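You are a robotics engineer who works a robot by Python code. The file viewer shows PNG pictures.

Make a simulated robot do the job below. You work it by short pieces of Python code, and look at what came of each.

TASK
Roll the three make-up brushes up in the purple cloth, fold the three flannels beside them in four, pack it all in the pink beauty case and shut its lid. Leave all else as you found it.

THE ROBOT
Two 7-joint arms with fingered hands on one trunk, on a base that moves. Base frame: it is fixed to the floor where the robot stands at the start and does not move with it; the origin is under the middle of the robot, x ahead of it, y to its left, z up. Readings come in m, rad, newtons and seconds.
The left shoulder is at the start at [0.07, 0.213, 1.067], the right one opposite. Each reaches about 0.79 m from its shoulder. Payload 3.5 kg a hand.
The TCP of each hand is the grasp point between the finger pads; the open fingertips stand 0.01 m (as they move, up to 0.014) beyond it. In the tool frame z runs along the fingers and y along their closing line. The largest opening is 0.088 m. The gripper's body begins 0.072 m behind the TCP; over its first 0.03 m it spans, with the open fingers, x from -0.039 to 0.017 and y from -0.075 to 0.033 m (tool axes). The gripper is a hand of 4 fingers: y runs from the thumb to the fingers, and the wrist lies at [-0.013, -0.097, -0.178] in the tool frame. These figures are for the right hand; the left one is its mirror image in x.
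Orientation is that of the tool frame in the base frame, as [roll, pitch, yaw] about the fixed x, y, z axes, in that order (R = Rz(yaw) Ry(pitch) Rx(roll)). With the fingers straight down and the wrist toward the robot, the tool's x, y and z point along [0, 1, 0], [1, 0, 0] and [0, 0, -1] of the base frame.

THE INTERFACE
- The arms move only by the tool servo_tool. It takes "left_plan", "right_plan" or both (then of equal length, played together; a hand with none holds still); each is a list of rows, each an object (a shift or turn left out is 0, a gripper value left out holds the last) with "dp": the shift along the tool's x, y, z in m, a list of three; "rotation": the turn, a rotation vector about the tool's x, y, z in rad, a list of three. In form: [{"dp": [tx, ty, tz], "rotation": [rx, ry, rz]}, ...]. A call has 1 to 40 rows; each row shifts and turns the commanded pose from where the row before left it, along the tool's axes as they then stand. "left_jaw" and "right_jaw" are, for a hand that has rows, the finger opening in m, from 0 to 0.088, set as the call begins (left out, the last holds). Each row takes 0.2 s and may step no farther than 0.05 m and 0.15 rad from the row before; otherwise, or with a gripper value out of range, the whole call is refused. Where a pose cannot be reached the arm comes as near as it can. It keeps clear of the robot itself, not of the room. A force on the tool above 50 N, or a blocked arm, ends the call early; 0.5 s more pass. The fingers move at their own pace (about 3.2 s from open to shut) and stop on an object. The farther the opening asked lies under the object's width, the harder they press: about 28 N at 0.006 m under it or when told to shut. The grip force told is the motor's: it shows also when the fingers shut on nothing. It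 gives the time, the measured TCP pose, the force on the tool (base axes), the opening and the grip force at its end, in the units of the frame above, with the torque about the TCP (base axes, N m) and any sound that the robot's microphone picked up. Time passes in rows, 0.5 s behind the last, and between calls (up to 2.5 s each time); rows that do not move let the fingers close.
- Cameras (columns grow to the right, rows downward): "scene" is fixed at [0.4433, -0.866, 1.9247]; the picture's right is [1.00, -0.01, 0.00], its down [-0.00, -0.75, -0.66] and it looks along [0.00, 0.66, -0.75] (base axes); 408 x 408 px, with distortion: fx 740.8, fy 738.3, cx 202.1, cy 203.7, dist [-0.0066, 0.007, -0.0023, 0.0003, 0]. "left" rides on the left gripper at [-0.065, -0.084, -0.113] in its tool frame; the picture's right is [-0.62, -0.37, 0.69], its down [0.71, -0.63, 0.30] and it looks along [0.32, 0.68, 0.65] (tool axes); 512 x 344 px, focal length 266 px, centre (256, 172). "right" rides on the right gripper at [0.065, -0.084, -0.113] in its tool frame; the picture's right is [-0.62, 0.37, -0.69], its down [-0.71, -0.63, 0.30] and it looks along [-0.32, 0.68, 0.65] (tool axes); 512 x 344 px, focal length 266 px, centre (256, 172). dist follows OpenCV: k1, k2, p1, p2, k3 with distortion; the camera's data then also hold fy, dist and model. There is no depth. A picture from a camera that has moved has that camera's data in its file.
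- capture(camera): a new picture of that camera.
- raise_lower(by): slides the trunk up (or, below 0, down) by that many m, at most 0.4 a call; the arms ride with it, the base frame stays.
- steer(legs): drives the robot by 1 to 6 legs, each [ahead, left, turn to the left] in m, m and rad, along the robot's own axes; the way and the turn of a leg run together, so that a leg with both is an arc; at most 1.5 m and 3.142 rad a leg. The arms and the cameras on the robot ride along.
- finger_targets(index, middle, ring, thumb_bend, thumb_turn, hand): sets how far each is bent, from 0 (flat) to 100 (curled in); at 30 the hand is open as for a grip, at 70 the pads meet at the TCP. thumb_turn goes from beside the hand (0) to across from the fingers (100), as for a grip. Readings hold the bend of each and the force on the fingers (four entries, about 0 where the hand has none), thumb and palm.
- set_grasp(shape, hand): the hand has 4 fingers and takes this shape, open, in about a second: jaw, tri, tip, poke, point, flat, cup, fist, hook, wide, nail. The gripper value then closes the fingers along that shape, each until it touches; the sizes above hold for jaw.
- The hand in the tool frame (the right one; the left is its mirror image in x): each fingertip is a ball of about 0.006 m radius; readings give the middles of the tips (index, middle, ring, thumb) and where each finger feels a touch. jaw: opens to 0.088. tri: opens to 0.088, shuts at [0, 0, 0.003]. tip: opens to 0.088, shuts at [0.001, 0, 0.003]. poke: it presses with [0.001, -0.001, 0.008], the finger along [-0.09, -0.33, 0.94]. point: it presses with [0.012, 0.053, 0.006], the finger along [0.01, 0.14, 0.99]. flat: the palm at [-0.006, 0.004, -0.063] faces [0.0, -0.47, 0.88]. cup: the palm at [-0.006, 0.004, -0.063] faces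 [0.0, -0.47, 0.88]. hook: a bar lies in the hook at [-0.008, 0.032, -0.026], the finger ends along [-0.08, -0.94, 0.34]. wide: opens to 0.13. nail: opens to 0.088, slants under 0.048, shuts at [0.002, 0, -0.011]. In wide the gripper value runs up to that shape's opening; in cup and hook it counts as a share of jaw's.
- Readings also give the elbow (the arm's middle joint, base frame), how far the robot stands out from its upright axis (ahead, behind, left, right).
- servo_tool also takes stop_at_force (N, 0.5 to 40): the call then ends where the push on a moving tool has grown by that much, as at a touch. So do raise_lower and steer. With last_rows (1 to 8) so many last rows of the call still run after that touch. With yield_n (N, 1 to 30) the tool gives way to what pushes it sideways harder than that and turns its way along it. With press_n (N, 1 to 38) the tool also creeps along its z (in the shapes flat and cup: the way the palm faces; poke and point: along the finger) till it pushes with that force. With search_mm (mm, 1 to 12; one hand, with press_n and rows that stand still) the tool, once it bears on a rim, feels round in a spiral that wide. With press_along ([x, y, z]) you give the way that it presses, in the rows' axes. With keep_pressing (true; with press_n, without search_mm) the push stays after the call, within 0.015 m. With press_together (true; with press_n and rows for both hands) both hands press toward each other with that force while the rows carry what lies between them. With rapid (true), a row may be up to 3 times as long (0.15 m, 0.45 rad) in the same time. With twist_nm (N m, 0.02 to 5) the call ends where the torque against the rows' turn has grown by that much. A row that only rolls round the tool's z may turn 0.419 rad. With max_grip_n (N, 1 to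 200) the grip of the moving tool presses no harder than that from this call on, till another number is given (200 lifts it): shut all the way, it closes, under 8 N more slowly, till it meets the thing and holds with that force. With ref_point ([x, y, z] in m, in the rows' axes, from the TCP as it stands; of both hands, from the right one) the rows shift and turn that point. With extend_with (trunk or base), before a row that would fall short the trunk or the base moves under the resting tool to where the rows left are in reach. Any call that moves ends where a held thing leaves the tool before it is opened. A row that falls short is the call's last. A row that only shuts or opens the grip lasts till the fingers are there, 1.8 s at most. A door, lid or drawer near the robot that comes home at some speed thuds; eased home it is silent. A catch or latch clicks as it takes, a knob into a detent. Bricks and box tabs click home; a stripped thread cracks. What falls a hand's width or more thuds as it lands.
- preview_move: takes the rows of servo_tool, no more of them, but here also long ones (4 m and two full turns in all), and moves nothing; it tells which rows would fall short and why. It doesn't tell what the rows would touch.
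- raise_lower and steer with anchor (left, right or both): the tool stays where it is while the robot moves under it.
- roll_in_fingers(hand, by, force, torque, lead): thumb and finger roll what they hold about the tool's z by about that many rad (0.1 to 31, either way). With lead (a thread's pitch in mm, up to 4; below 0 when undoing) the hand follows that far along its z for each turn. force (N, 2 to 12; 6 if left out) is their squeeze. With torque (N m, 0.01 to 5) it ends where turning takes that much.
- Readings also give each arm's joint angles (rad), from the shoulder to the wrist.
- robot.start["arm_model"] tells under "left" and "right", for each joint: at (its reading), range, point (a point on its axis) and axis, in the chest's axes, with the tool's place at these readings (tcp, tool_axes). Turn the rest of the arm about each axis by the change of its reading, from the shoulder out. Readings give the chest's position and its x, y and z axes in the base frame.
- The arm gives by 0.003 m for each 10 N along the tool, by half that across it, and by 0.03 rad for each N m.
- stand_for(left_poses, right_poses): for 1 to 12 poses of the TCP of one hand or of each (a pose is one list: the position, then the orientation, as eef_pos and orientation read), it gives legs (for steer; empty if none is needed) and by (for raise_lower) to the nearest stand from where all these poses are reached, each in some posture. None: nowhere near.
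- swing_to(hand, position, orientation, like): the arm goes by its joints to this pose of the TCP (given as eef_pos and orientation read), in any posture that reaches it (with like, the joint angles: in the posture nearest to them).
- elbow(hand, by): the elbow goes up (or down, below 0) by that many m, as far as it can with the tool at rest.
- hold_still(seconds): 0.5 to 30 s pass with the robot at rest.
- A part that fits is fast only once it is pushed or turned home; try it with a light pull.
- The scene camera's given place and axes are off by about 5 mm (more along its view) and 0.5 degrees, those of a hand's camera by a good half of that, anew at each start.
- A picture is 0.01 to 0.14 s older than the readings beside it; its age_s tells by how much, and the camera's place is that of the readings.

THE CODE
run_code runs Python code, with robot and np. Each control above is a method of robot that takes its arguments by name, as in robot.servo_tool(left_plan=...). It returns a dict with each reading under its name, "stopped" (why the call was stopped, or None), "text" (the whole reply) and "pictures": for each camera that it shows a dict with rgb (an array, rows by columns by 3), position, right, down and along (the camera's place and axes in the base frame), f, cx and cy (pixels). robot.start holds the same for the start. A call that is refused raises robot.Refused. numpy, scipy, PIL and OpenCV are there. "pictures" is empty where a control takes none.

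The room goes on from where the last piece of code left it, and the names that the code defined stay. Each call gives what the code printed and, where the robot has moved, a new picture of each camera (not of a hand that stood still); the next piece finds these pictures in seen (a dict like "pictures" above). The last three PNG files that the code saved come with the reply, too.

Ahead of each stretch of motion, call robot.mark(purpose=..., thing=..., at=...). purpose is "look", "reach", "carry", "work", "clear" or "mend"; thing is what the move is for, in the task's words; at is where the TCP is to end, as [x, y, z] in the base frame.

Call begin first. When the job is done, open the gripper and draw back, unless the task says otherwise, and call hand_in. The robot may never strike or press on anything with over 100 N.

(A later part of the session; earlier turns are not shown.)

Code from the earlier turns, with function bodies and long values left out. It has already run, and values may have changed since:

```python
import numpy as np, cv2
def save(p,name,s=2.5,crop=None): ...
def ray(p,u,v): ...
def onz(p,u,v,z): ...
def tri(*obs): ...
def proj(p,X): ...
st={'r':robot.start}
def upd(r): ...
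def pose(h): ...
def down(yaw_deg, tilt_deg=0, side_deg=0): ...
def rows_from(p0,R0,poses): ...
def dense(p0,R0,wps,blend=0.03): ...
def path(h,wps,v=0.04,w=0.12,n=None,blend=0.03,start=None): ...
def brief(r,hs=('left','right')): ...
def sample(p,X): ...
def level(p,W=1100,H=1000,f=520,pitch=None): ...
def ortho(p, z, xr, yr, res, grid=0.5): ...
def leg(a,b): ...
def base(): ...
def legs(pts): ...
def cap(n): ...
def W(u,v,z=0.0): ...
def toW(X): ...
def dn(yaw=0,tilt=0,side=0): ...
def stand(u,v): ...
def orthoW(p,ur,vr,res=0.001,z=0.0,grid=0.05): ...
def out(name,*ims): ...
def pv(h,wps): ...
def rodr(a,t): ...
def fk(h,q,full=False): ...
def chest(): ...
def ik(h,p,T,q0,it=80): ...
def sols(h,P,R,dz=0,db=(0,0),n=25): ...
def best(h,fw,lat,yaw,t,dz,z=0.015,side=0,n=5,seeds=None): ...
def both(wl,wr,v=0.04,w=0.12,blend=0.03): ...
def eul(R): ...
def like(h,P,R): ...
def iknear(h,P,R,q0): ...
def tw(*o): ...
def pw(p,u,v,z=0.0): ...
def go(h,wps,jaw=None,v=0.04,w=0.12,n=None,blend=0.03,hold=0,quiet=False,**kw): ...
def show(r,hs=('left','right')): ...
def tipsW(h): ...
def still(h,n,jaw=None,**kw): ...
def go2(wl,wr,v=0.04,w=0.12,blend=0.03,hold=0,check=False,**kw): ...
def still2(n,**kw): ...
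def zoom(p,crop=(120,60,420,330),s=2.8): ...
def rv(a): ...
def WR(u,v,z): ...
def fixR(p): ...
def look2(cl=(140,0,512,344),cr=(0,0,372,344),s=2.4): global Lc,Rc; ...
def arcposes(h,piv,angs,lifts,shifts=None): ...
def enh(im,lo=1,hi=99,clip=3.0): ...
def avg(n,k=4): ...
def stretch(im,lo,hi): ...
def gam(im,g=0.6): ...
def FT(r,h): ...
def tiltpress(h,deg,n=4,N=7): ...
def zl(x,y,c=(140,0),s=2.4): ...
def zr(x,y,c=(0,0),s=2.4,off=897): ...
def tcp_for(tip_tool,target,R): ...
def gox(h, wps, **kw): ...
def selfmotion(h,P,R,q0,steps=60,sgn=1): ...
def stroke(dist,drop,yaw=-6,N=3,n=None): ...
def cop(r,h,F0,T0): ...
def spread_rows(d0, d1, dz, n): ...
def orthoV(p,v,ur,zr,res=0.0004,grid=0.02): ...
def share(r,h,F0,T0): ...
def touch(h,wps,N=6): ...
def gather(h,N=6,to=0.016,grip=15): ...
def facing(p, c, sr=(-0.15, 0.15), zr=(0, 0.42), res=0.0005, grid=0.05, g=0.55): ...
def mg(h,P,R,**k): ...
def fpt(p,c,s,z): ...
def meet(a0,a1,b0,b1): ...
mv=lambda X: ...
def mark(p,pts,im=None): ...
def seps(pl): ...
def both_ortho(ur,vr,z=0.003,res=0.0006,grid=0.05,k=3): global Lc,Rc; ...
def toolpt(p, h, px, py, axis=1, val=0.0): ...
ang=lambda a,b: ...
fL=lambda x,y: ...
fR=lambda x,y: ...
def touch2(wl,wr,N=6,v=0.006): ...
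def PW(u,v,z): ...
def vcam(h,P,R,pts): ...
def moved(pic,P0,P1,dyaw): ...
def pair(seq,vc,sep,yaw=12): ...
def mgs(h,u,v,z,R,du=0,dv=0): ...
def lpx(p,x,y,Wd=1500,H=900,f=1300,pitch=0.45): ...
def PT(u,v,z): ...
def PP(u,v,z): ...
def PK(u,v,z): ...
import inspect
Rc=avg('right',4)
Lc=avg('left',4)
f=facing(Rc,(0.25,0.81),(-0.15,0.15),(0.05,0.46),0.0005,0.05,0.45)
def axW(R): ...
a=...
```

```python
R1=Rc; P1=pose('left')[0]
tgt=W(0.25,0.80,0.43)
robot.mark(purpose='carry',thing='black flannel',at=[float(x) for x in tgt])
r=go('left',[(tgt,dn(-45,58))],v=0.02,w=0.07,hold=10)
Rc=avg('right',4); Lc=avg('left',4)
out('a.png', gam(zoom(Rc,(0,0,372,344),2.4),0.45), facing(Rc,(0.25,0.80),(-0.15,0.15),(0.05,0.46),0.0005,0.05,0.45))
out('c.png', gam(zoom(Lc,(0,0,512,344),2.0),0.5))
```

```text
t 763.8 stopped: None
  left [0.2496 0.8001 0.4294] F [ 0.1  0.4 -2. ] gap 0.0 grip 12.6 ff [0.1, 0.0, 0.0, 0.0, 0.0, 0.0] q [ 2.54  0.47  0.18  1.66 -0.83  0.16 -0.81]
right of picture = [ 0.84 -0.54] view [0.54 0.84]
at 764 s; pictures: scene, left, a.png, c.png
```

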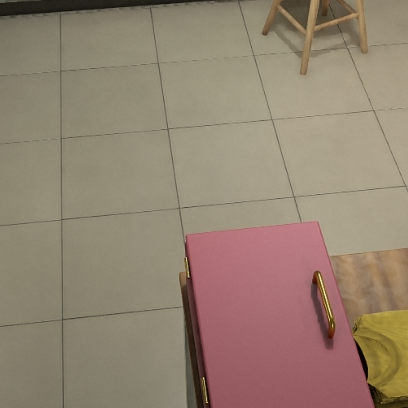

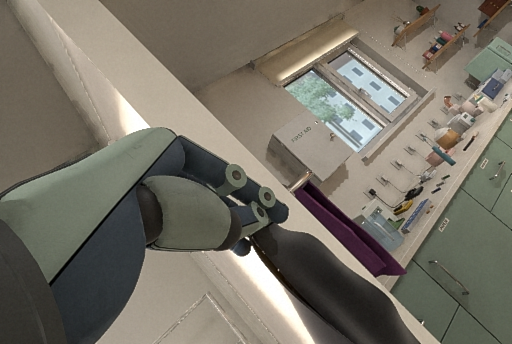

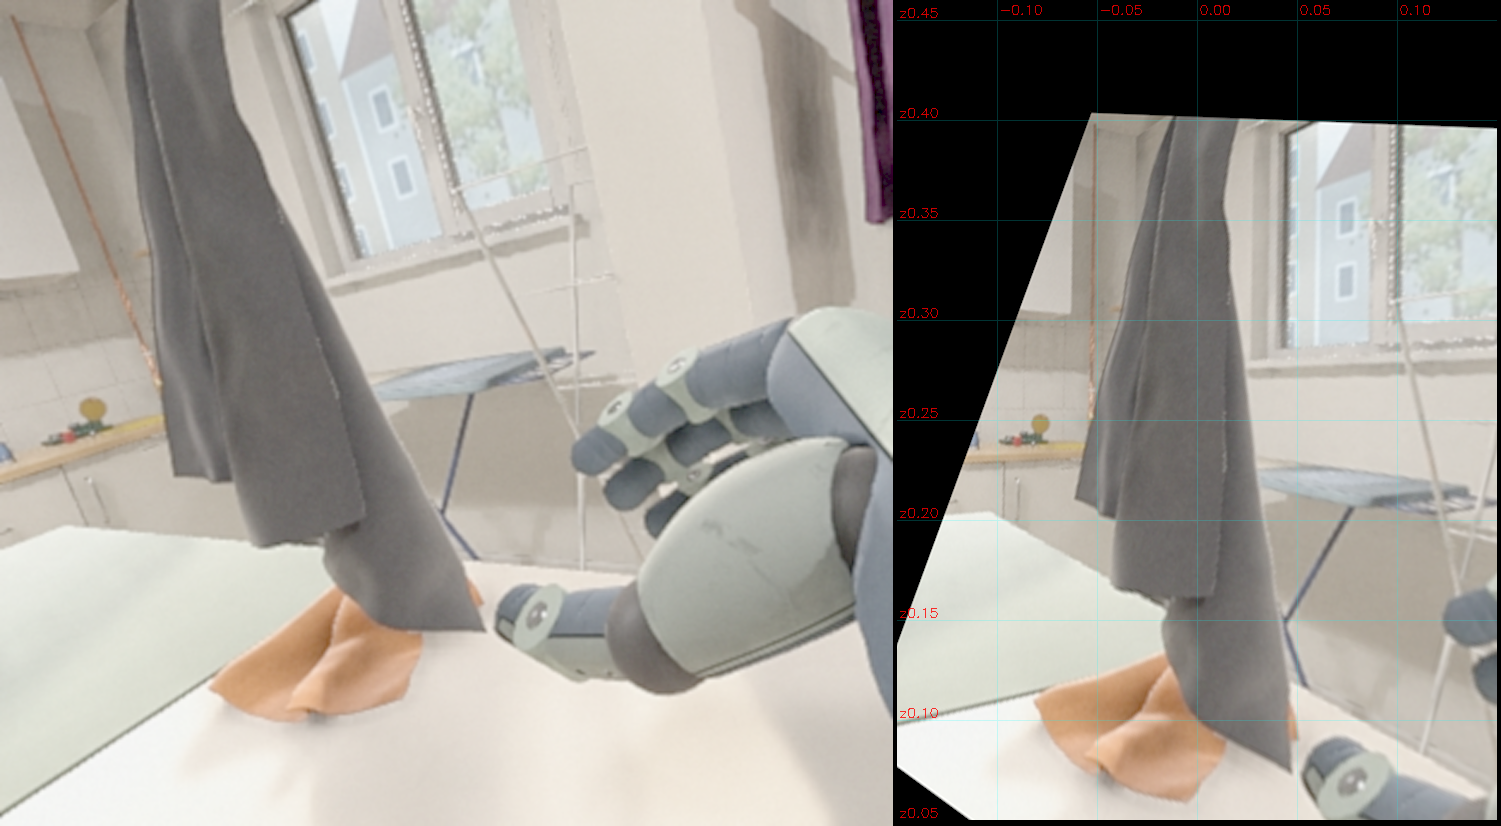

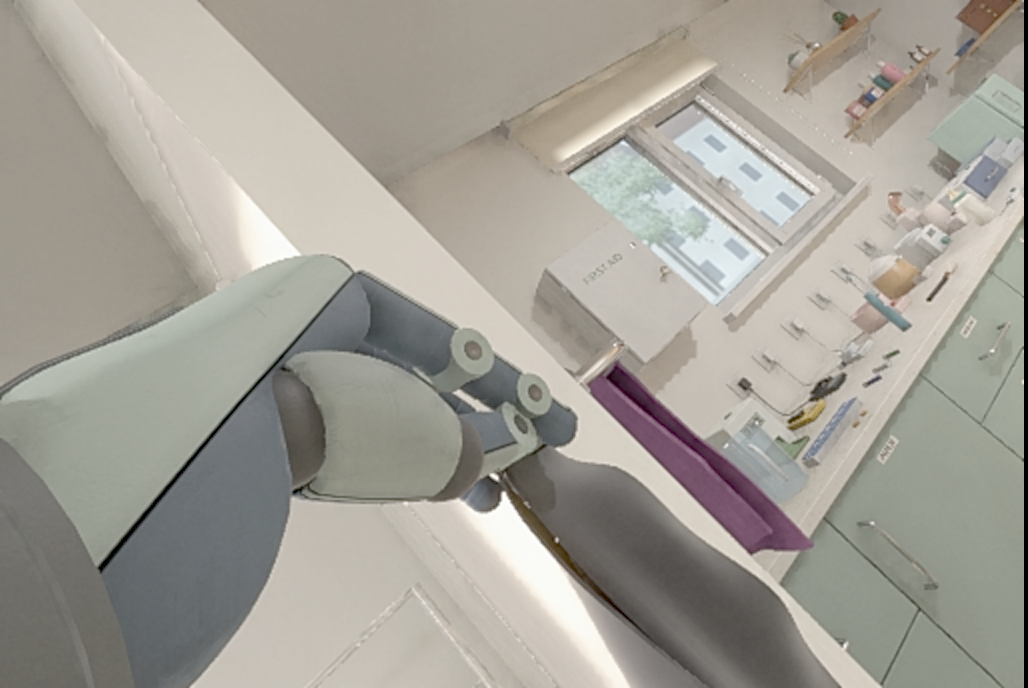

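```python
R2=Rc; P2=pose('left')[0]
r=robot.hold_still(seconds=2); upd(r)
R3=avg('right',3)
def cl(p,crop,s,gain=3.0):
    im=zoom(p,crop,s).astype(float)
    return np.clip(im*gain,0,255).astype(np.uint8)
out('a.png', cl(R1,(40,60,230,290),3.4), cl(R2,(40,60,230,290),3.4), cl(R3,(40,60,230,290),3.4))
M=moved(R1,P1,P2,-40)
print('C',tw((M,161.7,203.3),(R2,151.7,216.7)))
print('B',tw((M,111.5,190),(R2,72.5,198)))
print('D',tw((M,184,249),(R2,203,263)))
```

```text
C (array([0.2359, 0.767 , 0.1725]), [0.0014, 0.0014])
B (array([0.1824, 0.794 , 0.2158]), [0.0014, 0.0014])
D (array([0.2865, 0.7693, 0.0805]), [0.0038, 0.0038])
at 766 s; pictures: scene, a.png
```

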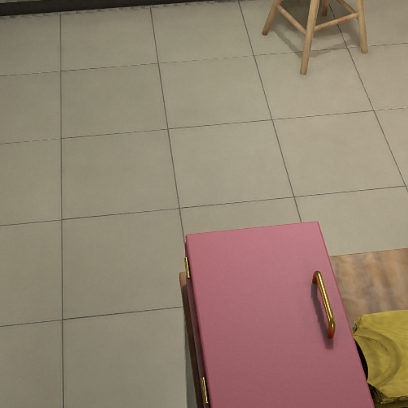

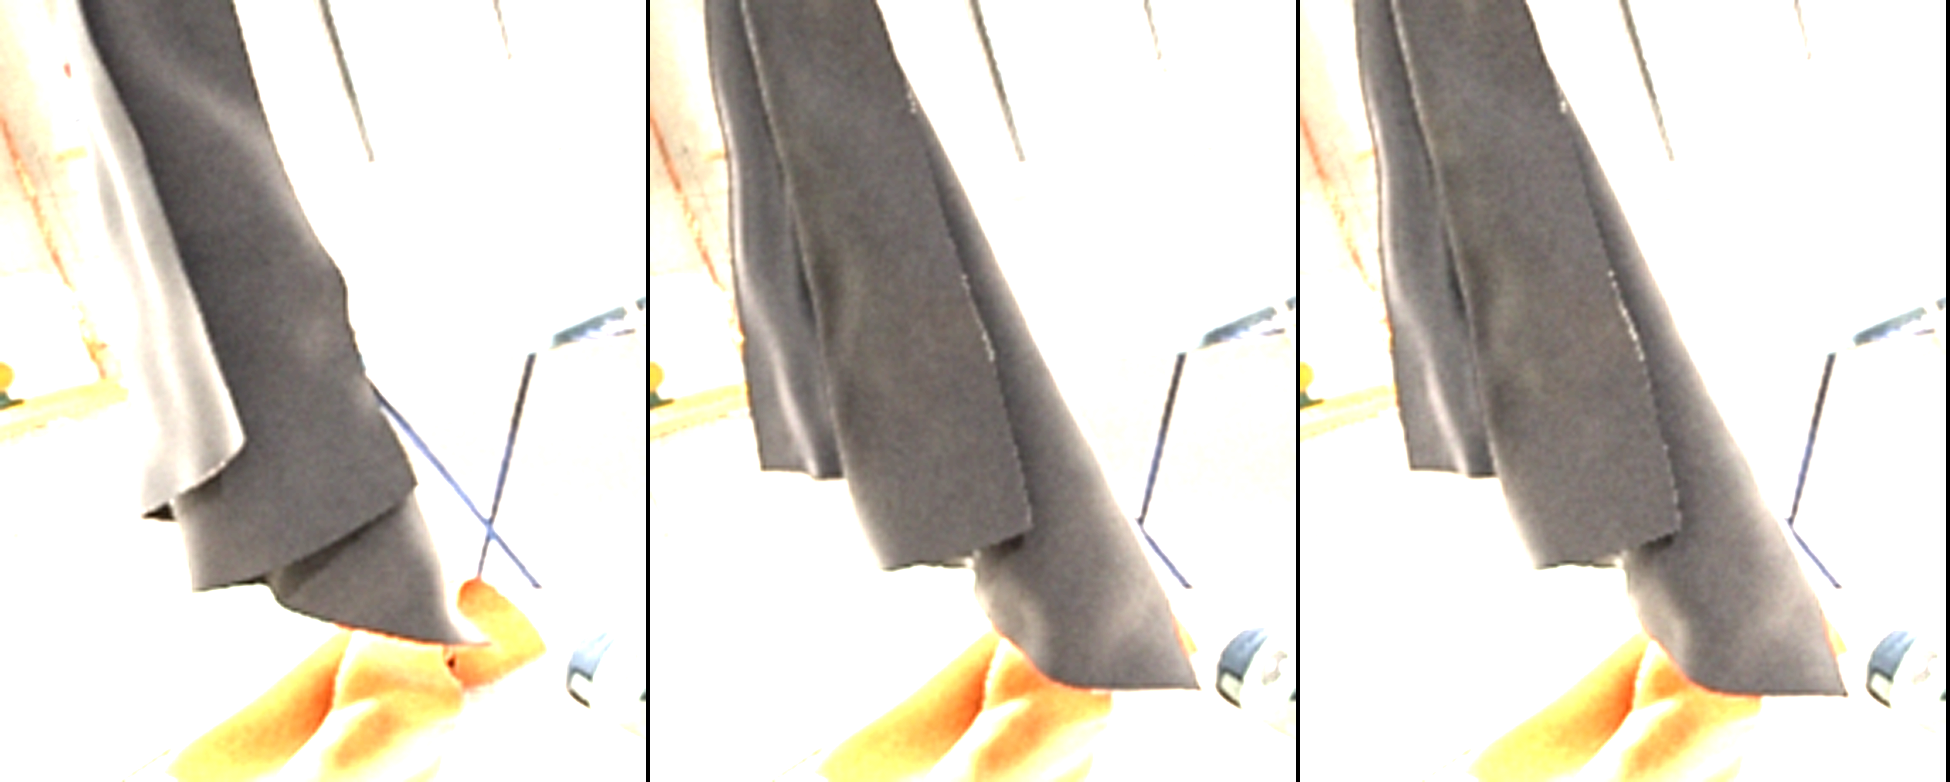

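```python
print('fold',tw((M,97.4,233),(R2,109,227)))
Rg=dn(3,0,72)
zt=axW(Rg)[2]
Cw=np.array([0.236,0.767,0.1725])
g=Cw+np.array([0,0.009,0.014])
pre=g-0.05*zt
print(mg('right',WR(*pre),Rg), mg('right',WR(*g),Rg))
robot.mark(purpose='reach',thing='black flannel',at=[float(x) for x in WR(*g)])
r=go('right',[(WR(*pre),Rg)],jaw=0.03,v=0.025,hold=2)
R4=avg('right',4)
out('a.png', cl(R4,(60,40,400,344),3.0,2.2))
print(proj(R4,W(*Cw)))
```

```text
fold (array([0.2268, 0.8419, 0.1613]), [0.0013, 0.0013])
(1.0, array([ 1.57,  0.6 ,  1.21,  1.54, -0.11, -0.02, -0.19])) (0.85, array([ 1.59,  0.45,  1.1 ,  1.48, -0.2 ,  0.07, -0.12]))
t 768.6 stopped: None
  right [0.2294 0.7287 0.1948] F [0.1 1.3 1.3] gap 0.0292 grip 0.0 ff [0.0, 0.0, 0.0, 0.0, 0.0, 0.0] q [ 1.11  0.59  2.    1.54  0.4   0.04 -0.59]
[214.674 248.651]
at 769 s; pictures: scene, right, a.png
```

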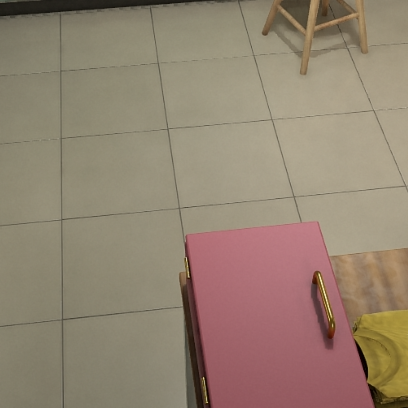

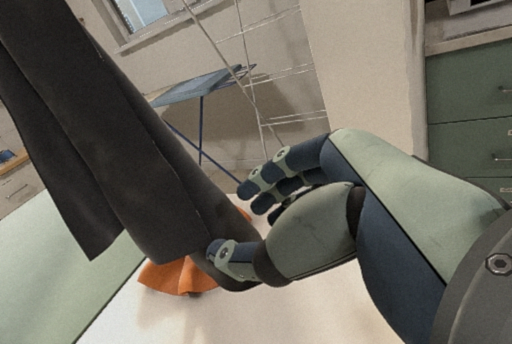

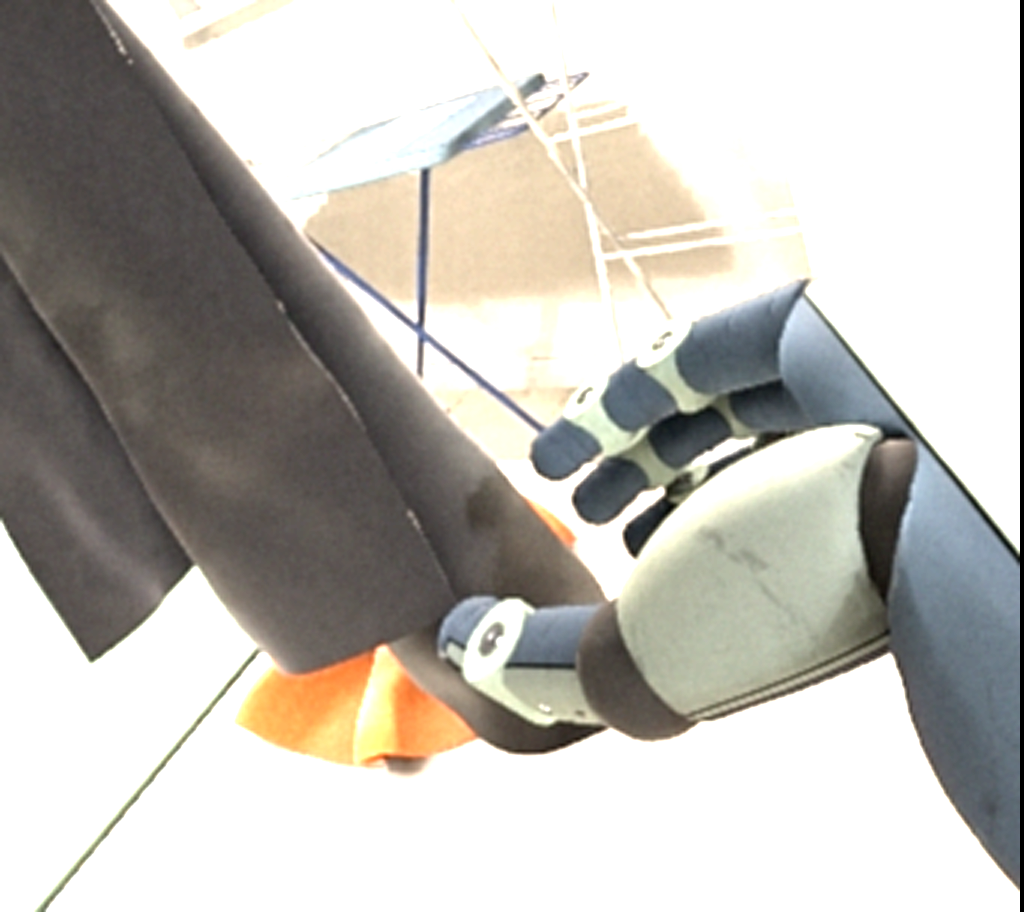

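```python
g=np.array([0.236,0.776,0.188])
r=go('right',[(WR(*g),Rg)],v=0.012,hold=1)
R5=avg('right',2)
r=still('right',3,jaw=0,max_grip_n=14)
show(r)
R6=avg('right',3)
out('a.png', cl(R5,(100,80,360,344),3.0,2.2), cl(R6,(100,80,360,344),3.0,2.2))
```

```text
t 770.4 stopped: None
  right [0.227  0.7759 0.1804] F [0.1 1.1 1.4] gap 0.0292 grip 0.0 ff [0.1, 0.0, 0.1, 0.0, 0.0, 0.1] q [ 1.08  0.47  1.97  1.49  0.35  0.12 -0.62]
t 772.9 stopped: None
  right [0.2271 0.7755 0.1805] F [-0.2  1.1  1.6] gap 0.0 grip 14.5 ff [0.1, 0.1, 0.1, 0.0, 0.0, 0.0] q [ 1.08  0.47  1.97  1.49  0.35  0.12 -0.62]
t 772.9 stopped: None
  left [0.2495 0.8011 0.4292] F [ 0.1  0.4 -2.1] gap 0.0 grip 13.4 ff [0.0, 0.1, 0.0, 0.0, 0.0, 0.0] q [ 2.54  0.47  0.18  1.66 -0.83  0.16 -0.81]
  right [0.2271 0.7755 0.1805] F [-0.2  1.1  1.6] gap 0.0 grip 14.5 ff [0.1, 0.1, 0.1, 0.0, 0.0, 0.0] q [ 1.08  0.47  1.97  1.49  0.35  0.12 -0.62]
at 773 s; pictures: scene, right, a.png
```

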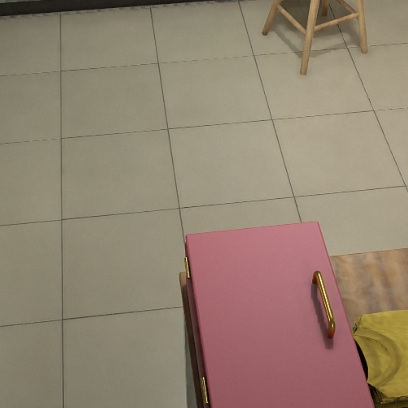

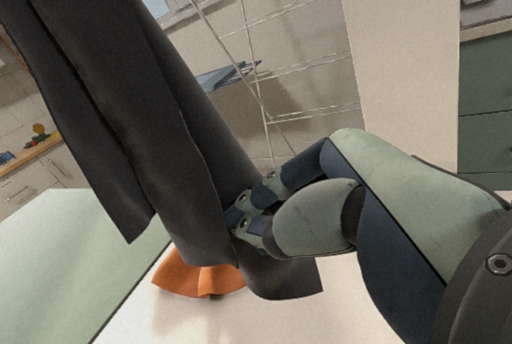

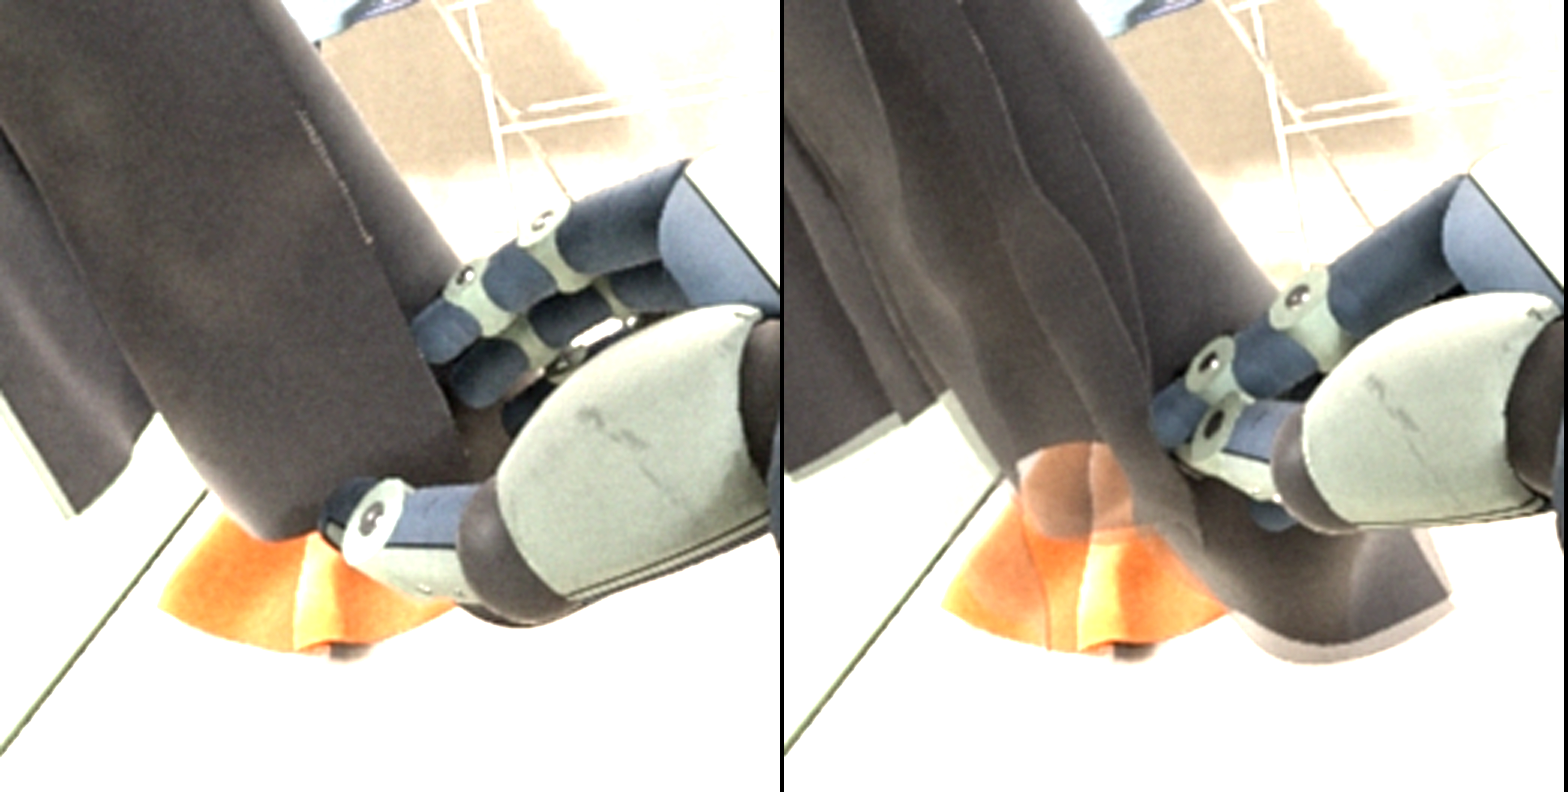

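```python
r=robot.hold_still(seconds=1.5); upd(r)
R7=avg('right',3)
out('a.png', cl(R7,(60,40,400,344),3.0,2.4))
print(tipsW('right'))
```

```text
[[0.2231 0.7786 0.1851]
 [0.2314 0.7769 0.1695]
 [0.2253 0.7688 0.1589]
 [0.2284 0.7759 0.1772]]
at 778 s; pictures: scene, a.png
```

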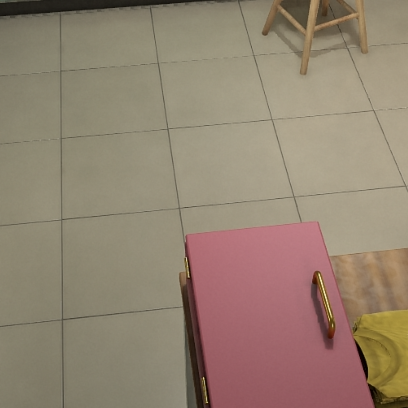

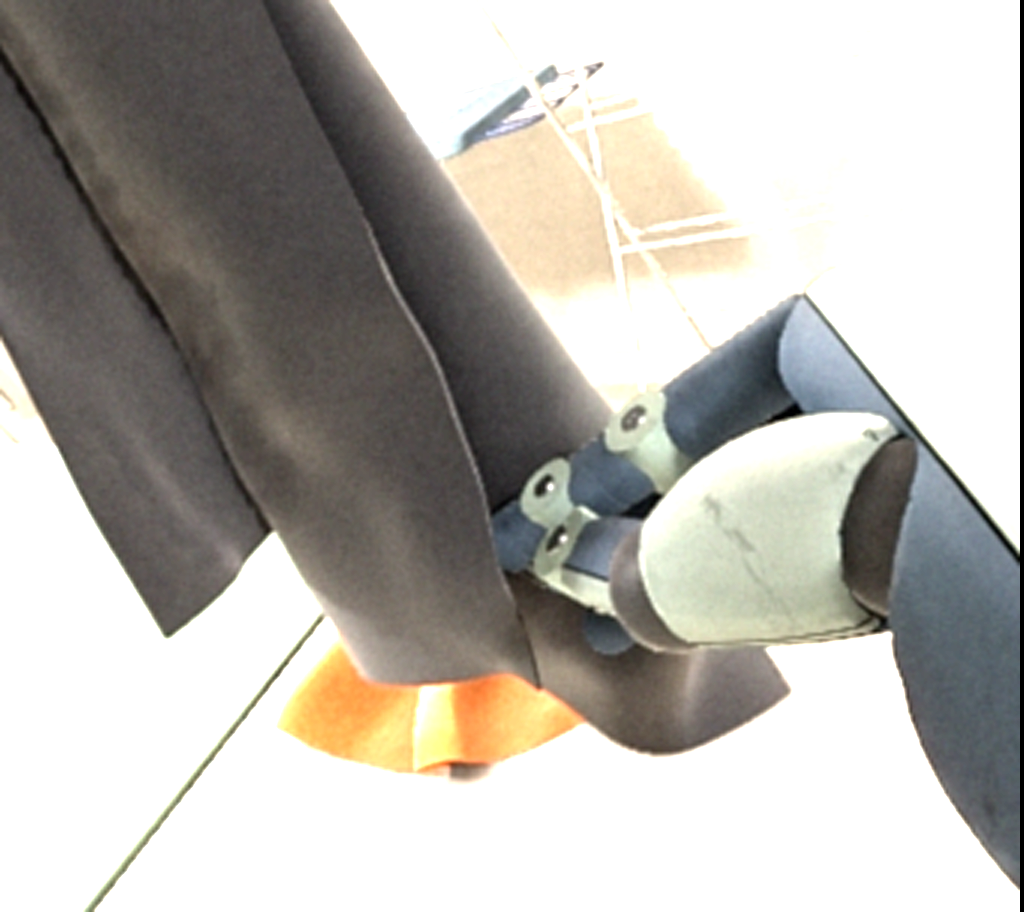

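```python
def ray(p,x,y):
    d=np.array(p['along'])+np.array(p['right'])*(x-p['cx'])/p['f']+np.array(p['down'])*(y-p['cy'])/p['f']
    o=toW(p['position']); return o, toW(np.array(p['position'])+d)-o
def plane(p,a,b):
    o,d1=ray(p,*a); _,d2=ray(p,*b); n=np.cross(d1,d2); n/=np.linalg.norm(n); return n,n@o
def edge_at(pls,z):
    A=np.array([n[:2] for n,c in pls]); b=np.array([c-n[2]*z for n,c in pls])
    return np.linalg.lstsq(A,b,rcond=None)[0]
p4=plane(R4,(196.7,210),(211.7,240)); p5=plane(R5,(223.3,161.7),(248.3,216.7))
p3=plane(R3,(40+(1665-1300)/3.4,60+450/3.4),(40+(1680-1300)/3.4,60+525/3.4))
for z in (0.175,0.19,0.21):
    print(z,edge_at([p4,p5],z).round(4),edge_at([p3,p4],z).round(4),edge_at([p3,p5],z).round(4))
print(toW(R4['position']),toW(R5['position']))
for z in (0.165,0.1725,0.18): print(z,pw(R7,240,269.3,z))
print(tipsW('right')+np.array([0.009,0,0.0075]))
for t in tipsW('right')+np.array([0.009,0,0.0075]): print(proj(R7,W(*t)))
```

```text
0.175 [0.2535 0.7888] [0.2074 0.7262] [0.2518 0.7872]
0.19 [0.2572 0.791 ] [0.2238 0.7455] [0.256  0.7898]
0.21 [0.2622 0.7938] [0.2455 0.7712] [0.2616 0.7932]
[0.1595 0.6365 0.2998] [0.1562 0.6837 0.2847]
0.165 [ 0.9685 -0.631   0.165 ]
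0.1725 [ 0.9732 -0.6255  0.1725]
0.18 [ 0.9778 -0.62    0.18  ]
[[0.2321 0.7786 0.1926]
 [0.2404 0.7769 0.177 ]
 [0.2343 0.7688 0.1664]
 [0.2374 0.7759 0.1847]]
[232.1651 220.8831]
[251.5584 228.3139]
[265.208  248.9607]
[245.7524 223.6874]
at 778 s; pictures: none, as the robot has not moved
```

```python
robot.mark(purpose='mend',thing='black flannel',at=[float(x) for x in WR(0.245,0.745,0.195)])
r=go('right',[(WR(0.245,0.745,0.195),Rg)],jaw=0.034,v=0.012,hold=10)
R8=avg('right',4)
out('a.png', cl(R8,(60,40,400,344),3.0,2.4))
```

```text
t 781.2 stopped: None
  right [0.2363 0.7453 0.1873] F [0.1 1.7 1.2] gap 0.0321 grip 0.1 ff [0.0, 0.0, 0.0, 0.0, 0.0, 0.0] q [ 1.11  0.53  1.98  1.48  0.38  0.03 -0.61]
at 782 s; pictures: scene, right, a.png
```

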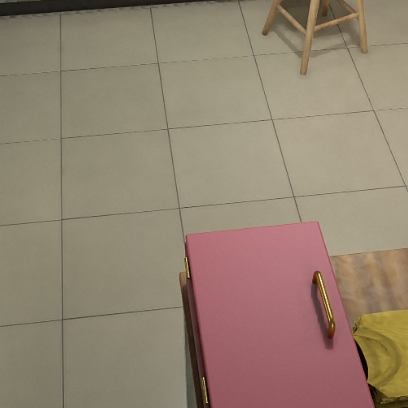

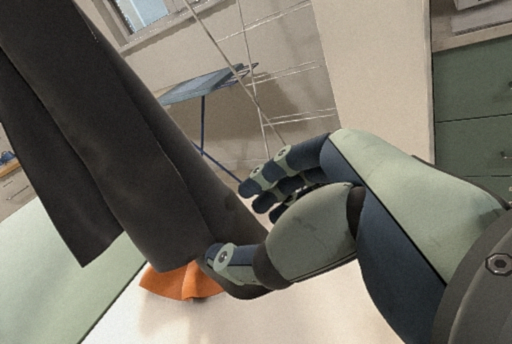

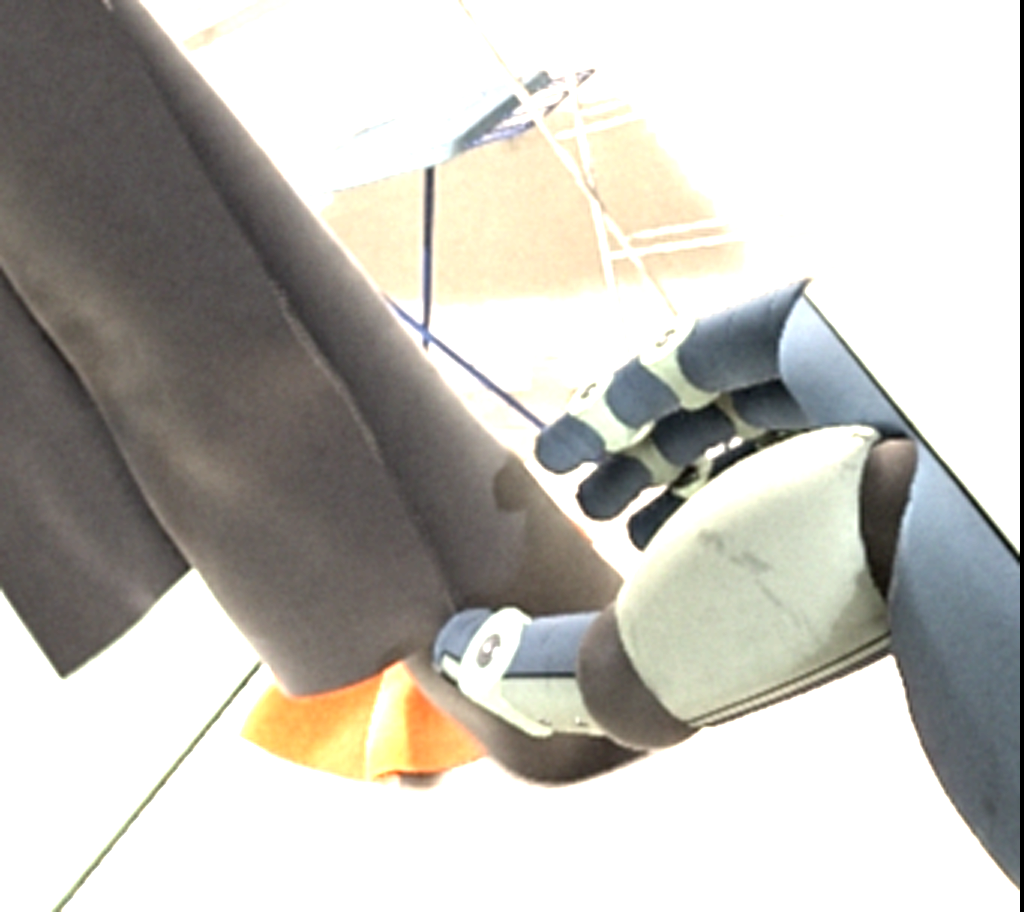

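```python
print(tw((R3,151.8,215),(R4,214,244.3)))
print(tw((R3,151.8,215),(R8,214,247)))
print(tw((R3,151.8,215),(R4,214,244.3),(R5,260,241.7)))
# fold bottom
print(tw((R3,40+(1538-1300)/3.4,60+566/3.4),(R8,60+290/3,40+693/3)))
# kink on the edge
print(tw((R4,60+335/3,40+385/3),(R8,60+342/3,40+385/3),(R5,100+310/3,80+125/3)))
out('a.png', cl(R8,(160,190,260,290),8,3.5), cl(R4,(160,190,260,290),8,3.5))
```

```text
(array([ 0.653 , -0.9654, -0.4821]), [0.0818, 0.0818])
(array([ 0.6476, -0.9721, -0.4832]), [0.0829, 0.0829])
(array([ 0.6844, -0.9585, -0.4192]), [0.1352, 0.0607, 0.0939])
(array([ 0.5859, -1.0274, -0.5275]), [0.0666, 0.0666])
(array([ 0.5322, -1.1236, -0.5447]), [0.0131, 0.0103, 0.0233])
at 782 s; pictures: a.png
```

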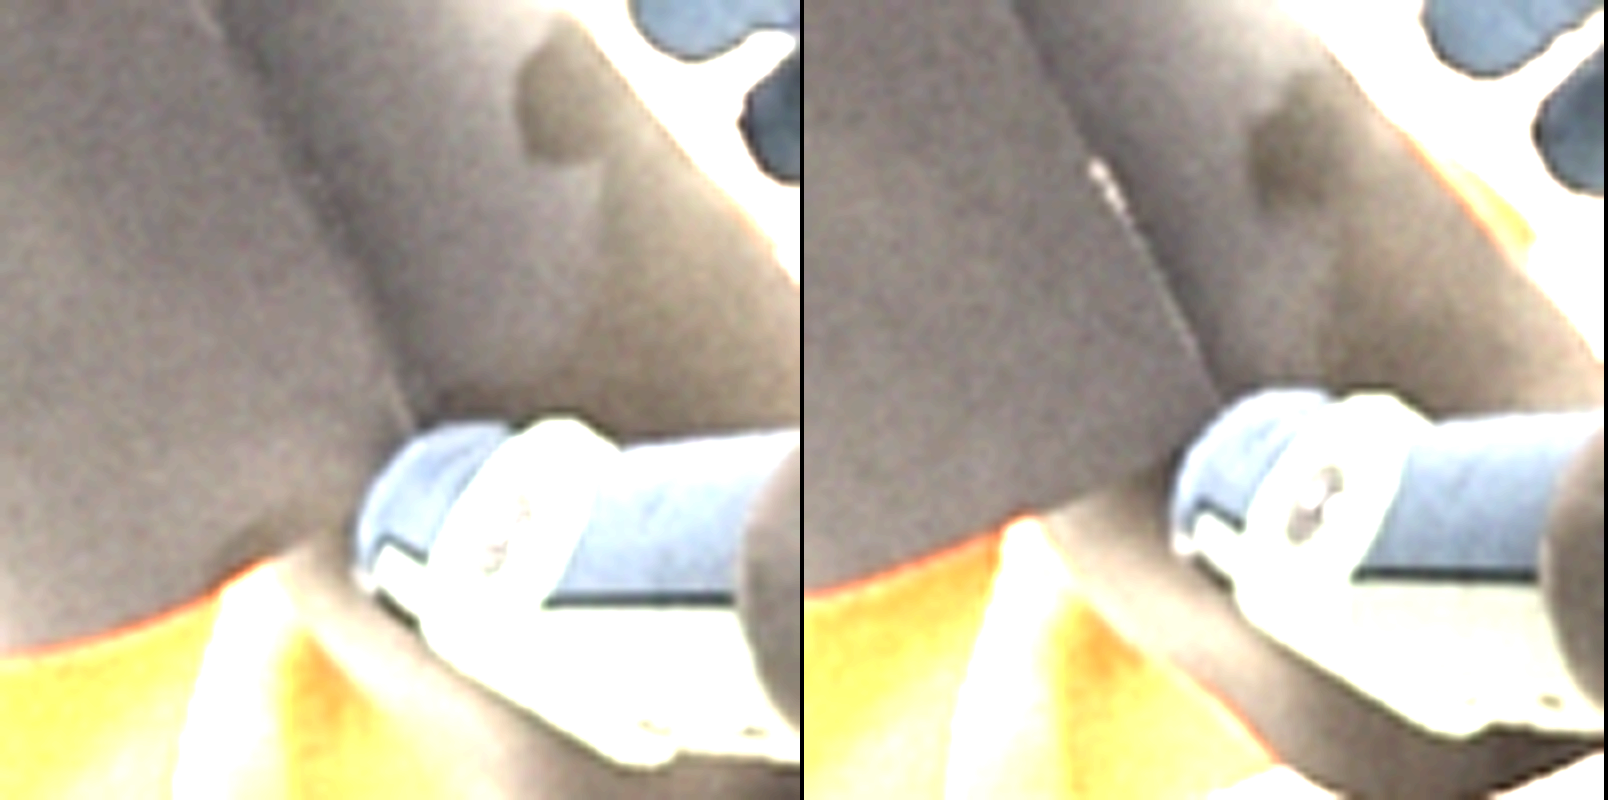

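```python
import dis, types
rayW=ray
users=[n for n,f in list(globals().items()) if isinstance(f,types.FunctionType) and 'ray' in f.__code__.co_names]
print(users)
for n in users:
    if n in('plane',): continue
    print('---',n); dis.dis(globals()[n])
```

```text
['onz', 'tri', 'plane']
--- onz
 12           RESUME                   0

 13           LOAD_GLOBAL              1 (ray + NULL)
              LOAD_FAST_LOAD_FAST      1 (p, u)
              LOAD_FAST                2 (v)
              CALL                     3
              UNPACK_SEQUENCE          2
              STORE_FAST_STORE_FAST   69 (o, d)
              LOAD_FAST_LOAD_FAST     69 (o, d)
              LOAD_FAST_LOAD_FAST     52 (z, o)
              LOAD_CONST               1 (2)
              BINARY_SUBSCR
              BINARY_OP               10 (-)
              BINARY_OP                5 (*)
              LOAD_FAST                5 (d)
              LOAD_CONST               1 (2)
              BINARY_SUBSCR
              BINARY_OP               11 (/)
              BINARY_OP                0 (+)
              RETURN_VALUE
--- tri
  14           RESUME                   0

  15           LOAD_GLOBAL              0 (np)
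               LOAD_ATTR                3 (zeros + NULL|self)
               LOAD_CONST               1 ((3, 3))
               CALL                     1
               STORE_FAST               1 (A)
               LOAD_GLOBAL              0 (np)
               LOAD_ATTR                3 (zeros + NULL|self)
               LOAD_CONST               2 (3)
               CALL                     1
               STORE_FAST               2 (b)
               BUILD_LIST               0
               STORE_FAST               3 (R)

  16           LOAD_FAST                0 (obs)
               GET_ITER
       L1:     FOR_ITER                90 (to L2)
               UNPACK_SEQUENCE          3
               STORE_FAST_STORE_FAST   69 (p, u)
               STORE_FAST               6 (v)

  17           LOAD_GLOBAL              5 (ray + NULL)
               LOAD_FAST_LOAD_FAST     69 (p, u)
               LOAD_FAST                6 (v)
               CALL                     3
               UNPACK_SEQUENCE          2
               STORE_FAST_STORE_FAST  120 (o, d)
               LOAD_GLOBAL              0 (np)
               LOAD_ATTR                7 (eye + NULL|self)
               LOAD_CONST               2 (3)
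               CALL                     1
               LOAD_GLOBAL              0 (np)
               LOAD_ATTR                9 (outer + NULL|self)
               LOAD_FAST_LOAD_FAST    136 (d, d)
               CALL                     2
               BINARY_OP               10 (-)
               STORE_FAST_LOAD_FAST   145 (M, A)
               LOAD_FAST                9 (M)
               BINARY_OP               13 (+=)
               STORE_FAST_LOAD_FAST    18 (A, b)
               LOAD_FAST_LOAD_FAST    151 (M, o)
               BINARY_OP                4 (@)
               BINARY_OP               13 (+=)
               STORE_FAST_LOAD_FAST    35 (b, R)
               LOAD_ATTR               11 (append + NULL|self)
               LOAD_FAST_LOAD_FAST    121 (o, M)
               BUILD_TUPLE              2
               CALL                     1
               POP_TOP
               JUMP_BACKWARD           92 (to L1)

  16   L2:     END_FOR
               POP_TOP

  18           LOAD_GLOBAL              0 (np)
               LOAD_ATTR               12 (linalg)
               LOAD_ATTR               15 (solve + NULL|self)
               LOAD_FAST_LOAD_FAST     18 (A, b)
               CALL                     2
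               STORE_FAST              10 (X)

  19           LOAD_FAST_LOAD_FAST    163 (X, R)
               GET_ITER
               LOAD_FAST_AND_CLEAR      7 (o)
               LOAD_FAST_AND_CLEAR      9 (M)
               SWAP                     3
       L3:     BUILD_LIST               0
               SWAP                     2
               GET_ITER
       L4:     FOR_ITER                60 (to L5)
               UNPACK_SEQUENCE          2
               STORE_FAST_STORE_FAST  121 (o, M)
               LOAD_GLOBAL             17 (round + NULL)
               LOAD_GLOBAL             19 (float + NULL)
               LOAD_GLOBAL              0 (np)
               LOAD_ATTR               12 (linalg)
               LOAD_ATTR               21 (norm + NULL|self)
               LOAD_FAST_LOAD_FAST    154 (M, X)
               LOAD_FAST                7 (o)
               BINARY_OP               10 (-)
               BINARY_OP                4 (@)
               CALL                     1
               CALL                     1
               LOAD_CONST               3 (4)
               CALL                     2
               LIST_APPEND              2
               JUMP_BACKWARD           62 (to L4)
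       L5:     END_FOR
               POP_TOP
       L6:     SWAP                     3
               STORE_FAST               9 (M)
               STORE_FAST               7 (o)
               BUILD_TUPLE              2
               RETURN_VALUE

  --   L7:     SWAP                     2
               POP_TOP

  19           SWAP                     3
               STORE_FAST               9 (M)
               STORE_FAST               7 (o)
               RERAISE                  0
ExceptionTable:
  L3 to L6 -> L7 [4]
at 782 s; pictures: none, as the robot has not moved
```

```python
import cv2
def ray(p,u,v):
    if p.get('dist') is not None and np.any(np.array(p['dist'])!=0):
        K=np.array([[p['f'],0,p['cx']],[0,p.get('fy',p['f']),p['cy']],[0,0,1.]])
        x,y=cv2.undistortPoints(np.array([[[u,v]]],float),K,np.array(p['dist'],float))[0,0]
    else:
        x,y=(u-p['cx'])/p['f'],(v-p['cy'])/p['f']
    d=np.array(p['along'])+np.array(p['right'])*x+np.array(p['down'])*y
    return np.array(p['position'],float), d/np.linalg.norm(d)
def plane(p,a,b):
    o,d1=rayW(p,*a); _,d2=rayW(p,*b); n=np.cross(d1,d2); n/=np.linalg.norm(n); return n,n@o
print('check',tw((M,161.7,203.3),(R2,151.7,216.7)))
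print(tw((R3,151.8,215),(R4,214.5,244.5)))
print(tw((R3,151.8,215),(R8,214,247)))
print(tw((R3,151.8,215),(R4,214.5,244.5),(R5,260,241.7)))
print('fold',tw((R3,40+(1538-1300)/3.4,60+566/3.4),(R8,60+290/3,40+693/3)))
print('kink',tw((R4,60+335/3,40+385/3),(R8,60+342/3,40+385/3),(R5,100+310/3,80+125/3)))
print('B',tw((R3,40+(1412-1300)/3.4,60+467/3.4),(R8,60+64/3,40+677/3),(R4,60+92/3,40+660/3),(R5,100+75/3,80+515/3)))
for z in (0.165,0.1725,0.18): print(z,pw(R8,214,247,z))
```

```text
check (array([0.2359, 0.767 , 0.1725]), [0.0014, 0.0014])
(array([0.2399, 0.7712, 0.1711]), [0.0004, 0.0004])
(array([0.2436, 0.7809, 0.1684]), [0.002, 0.002])
(array([0.2387, 0.7717, 0.1706]), [0.001, 0.0017, 0.0027])
fold (array([0.2166, 0.8198, 0.1672]), [0.0005, 0.0005])
kink (array([0.2367, 0.7607, 0.2457]), [0.004, 0.004, 0.0077])
B (array([0.1888, 0.8072, 0.2158]), [0.0005, 0.002, 0.0007, 0.0014])
0.165 [0.2442 0.7858 0.165 ]
0.1725 [0.2396 0.7779 0.1725]
0.18 [0.235 0.77  0.18 ]
at 782 s; pictures: none, as the robot has not moved
```

```python
for a in [(20,0,72),(15,0,72),(20,10,72),(25,15,72),(15,0,60)]:
    print(a,mg('right',WR(0.234,0.795,0.185),dn(*a))[0],axW(dn(*a))[1:].tolist())
```

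```text
(20, 0, 72) 0.77 [[0.94, 0.34, -0.0], [-0.33, 0.89, -0.31]]
(15, 0, 72) 0.73 [[0.97, 0.26, -0.0], [-0.25, 0.92, -0.31]]
(20, 10, 72) 0.76 [[0.93, 0.34, 0.17], [-0.27, 0.91, -0.3]]
(25, 15, 72) 0.73 [[0.88, 0.41, 0.26], [-0.33, 0.9, -0.3]]
(15, 0, 60) 0.77 [[0.97, 0.26, -0.0], [-0.22, 0.84, -0.5]]
at 782 s; pictures: none, as the robot has not moved
```

```python
Rg=dn(20,0,72)
robot.mark(purpose='reach',thing='black flannel',at=[float(x) for x in WR(0.233,0.797,0.185)])
r=go('right',[(WR(0.243,0.765,0.191),dn(16,0,72)),(WR(0.233,0.797,0.185),Rg)],v=0.01,w=0.06,hold=2)
R9=avg('right',3)
out('a.png', cl(R9,(100,80,360,344),3.4,2.6))
```

```text
t 784.2 stopped: None
  right [0.2246 0.797  0.1773] F [0.  1.1 1.2] gap 0.0321 grip 0.0 ff [0.1, 0.0, 0.1, 0.1, 0.1, 0.1] q [ 1.23  0.34  1.87  1.15  0.46 -0.34 -0.7 ]
at 785 s; pictures: scene, right, a.png
```

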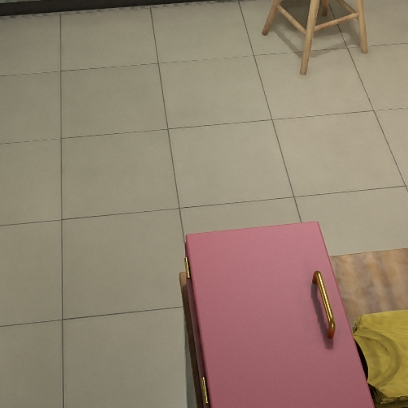

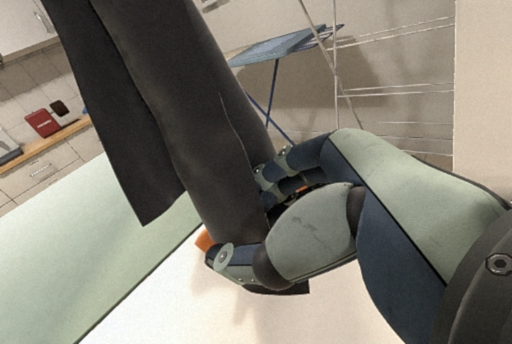

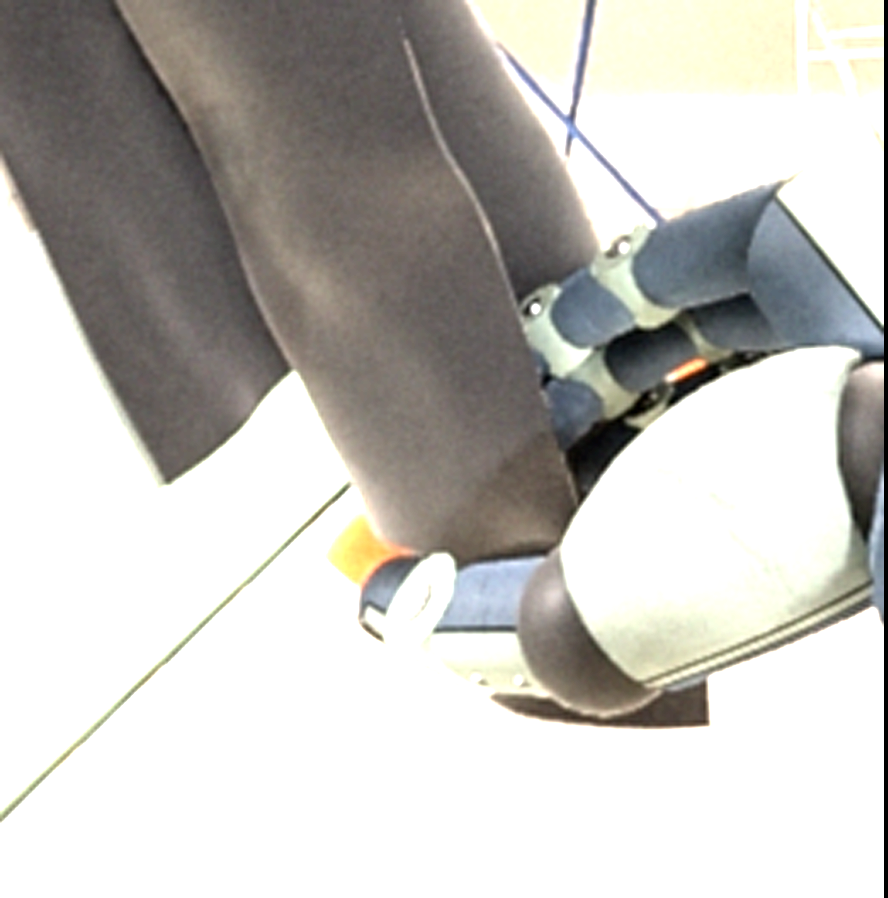

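```python
r=still('right',3,jaw=0,max_grip_n=14)
R10=avg('right',3)
out('a.png', cl(R10,(100,80,360,344),3.4,2.6))
```

```text
t 787.5 stopped: None
  right [0.2246 0.7968 0.1774] F [-0.   1.2  1.3] gap 0.0 grip 14.1 ff [0.1, 0.0, 0.0, 0.0, 0.1, 0.0] q [ 1.23  0.34  1.87  1.15  0.46 -0.34 -0.7 ]
at 788 s; pictures: scene, right, a.png
```

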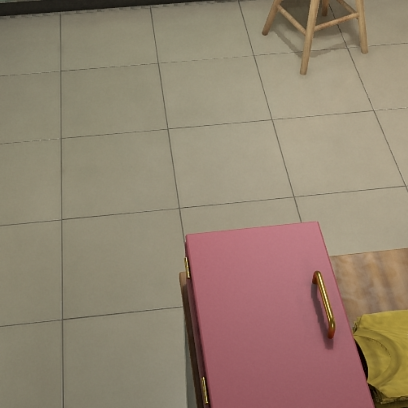

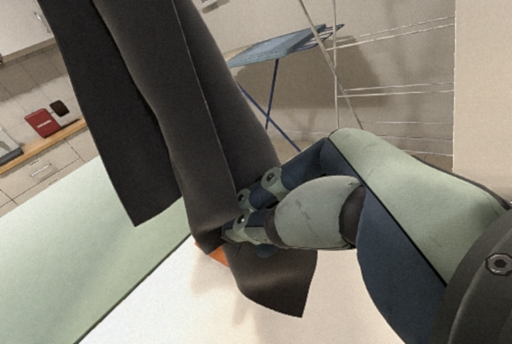

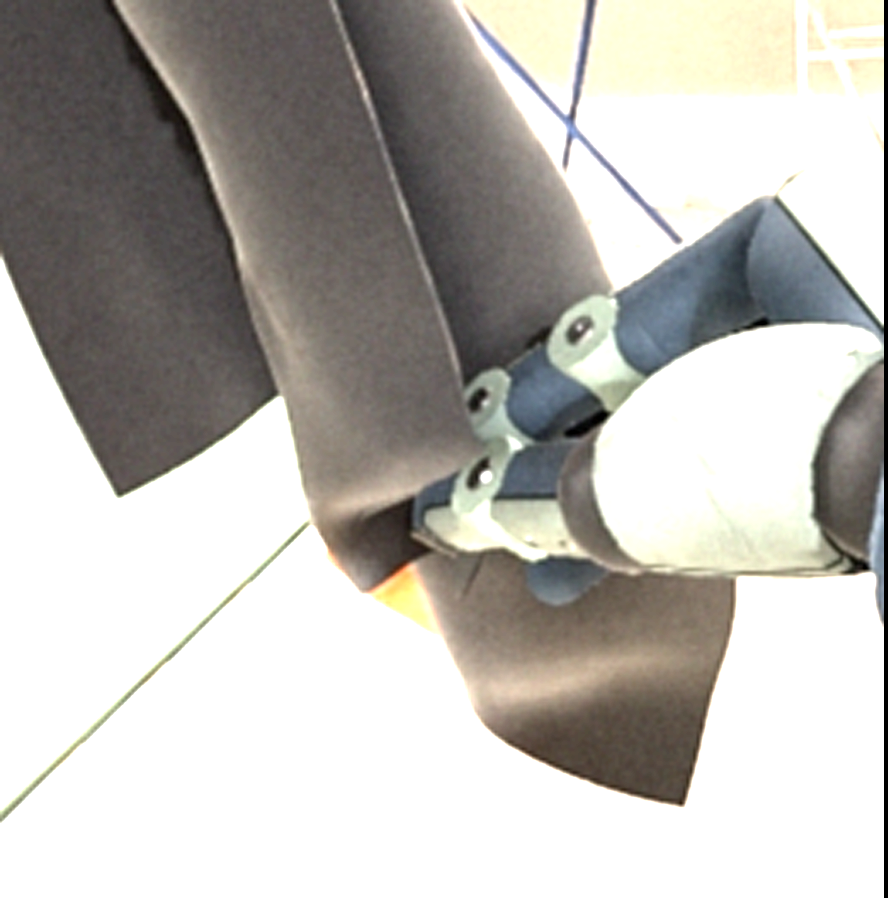

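```python
vc=0.71; s=0.21
wl=[(W(0.27,0.81,0.39),dn(-28,55)),(W(0.31,vc+s/2,0.31),dn(-12,52))]
wr=[(WR(0.262,0.68,0.23),dn(10,27,38)),(WR(0.31,vc-s/2,0.31),dn(12,52))]
robot.mark(purpose='work',thing='black flannel',at=[float(x) for x in wl[-1][0]])
r=go2(wl,wr,v=0.022,w=0.1,hold=6,check=True)
Lc=avg('left',3); Rc=avg('right',3)
out('a.png', gam(zoom(Lc,(0,0,512,344),1.9),0.45), gam(zoom(Rc,(0,0,512,344),1.9),0.45))
```

```text
t 793.7 stopped: None
  left [0.3103 0.8139 0.3107] F [-0.3  0.3 -1.6] gap 0.0 grip 12.7 ff [0.0, 0.0, 0.1, 0.0, 0.0, 0.1] q [ 2.37  0.25  0.33  1.76 -0.17  0.83 -0.54]
  right [0.2998 0.6051 0.3024] F [0.7 0.7 0.4] gap 0.0 grip 14.3 ff [0.0, 0.0, 0.1, 0.1, 0.1, 0.1] q [ 1.47  0.74  1.67  1.79 -0.01  0.84 -1.66]
at 795 s; pictures: scene, right, left, a.png
```

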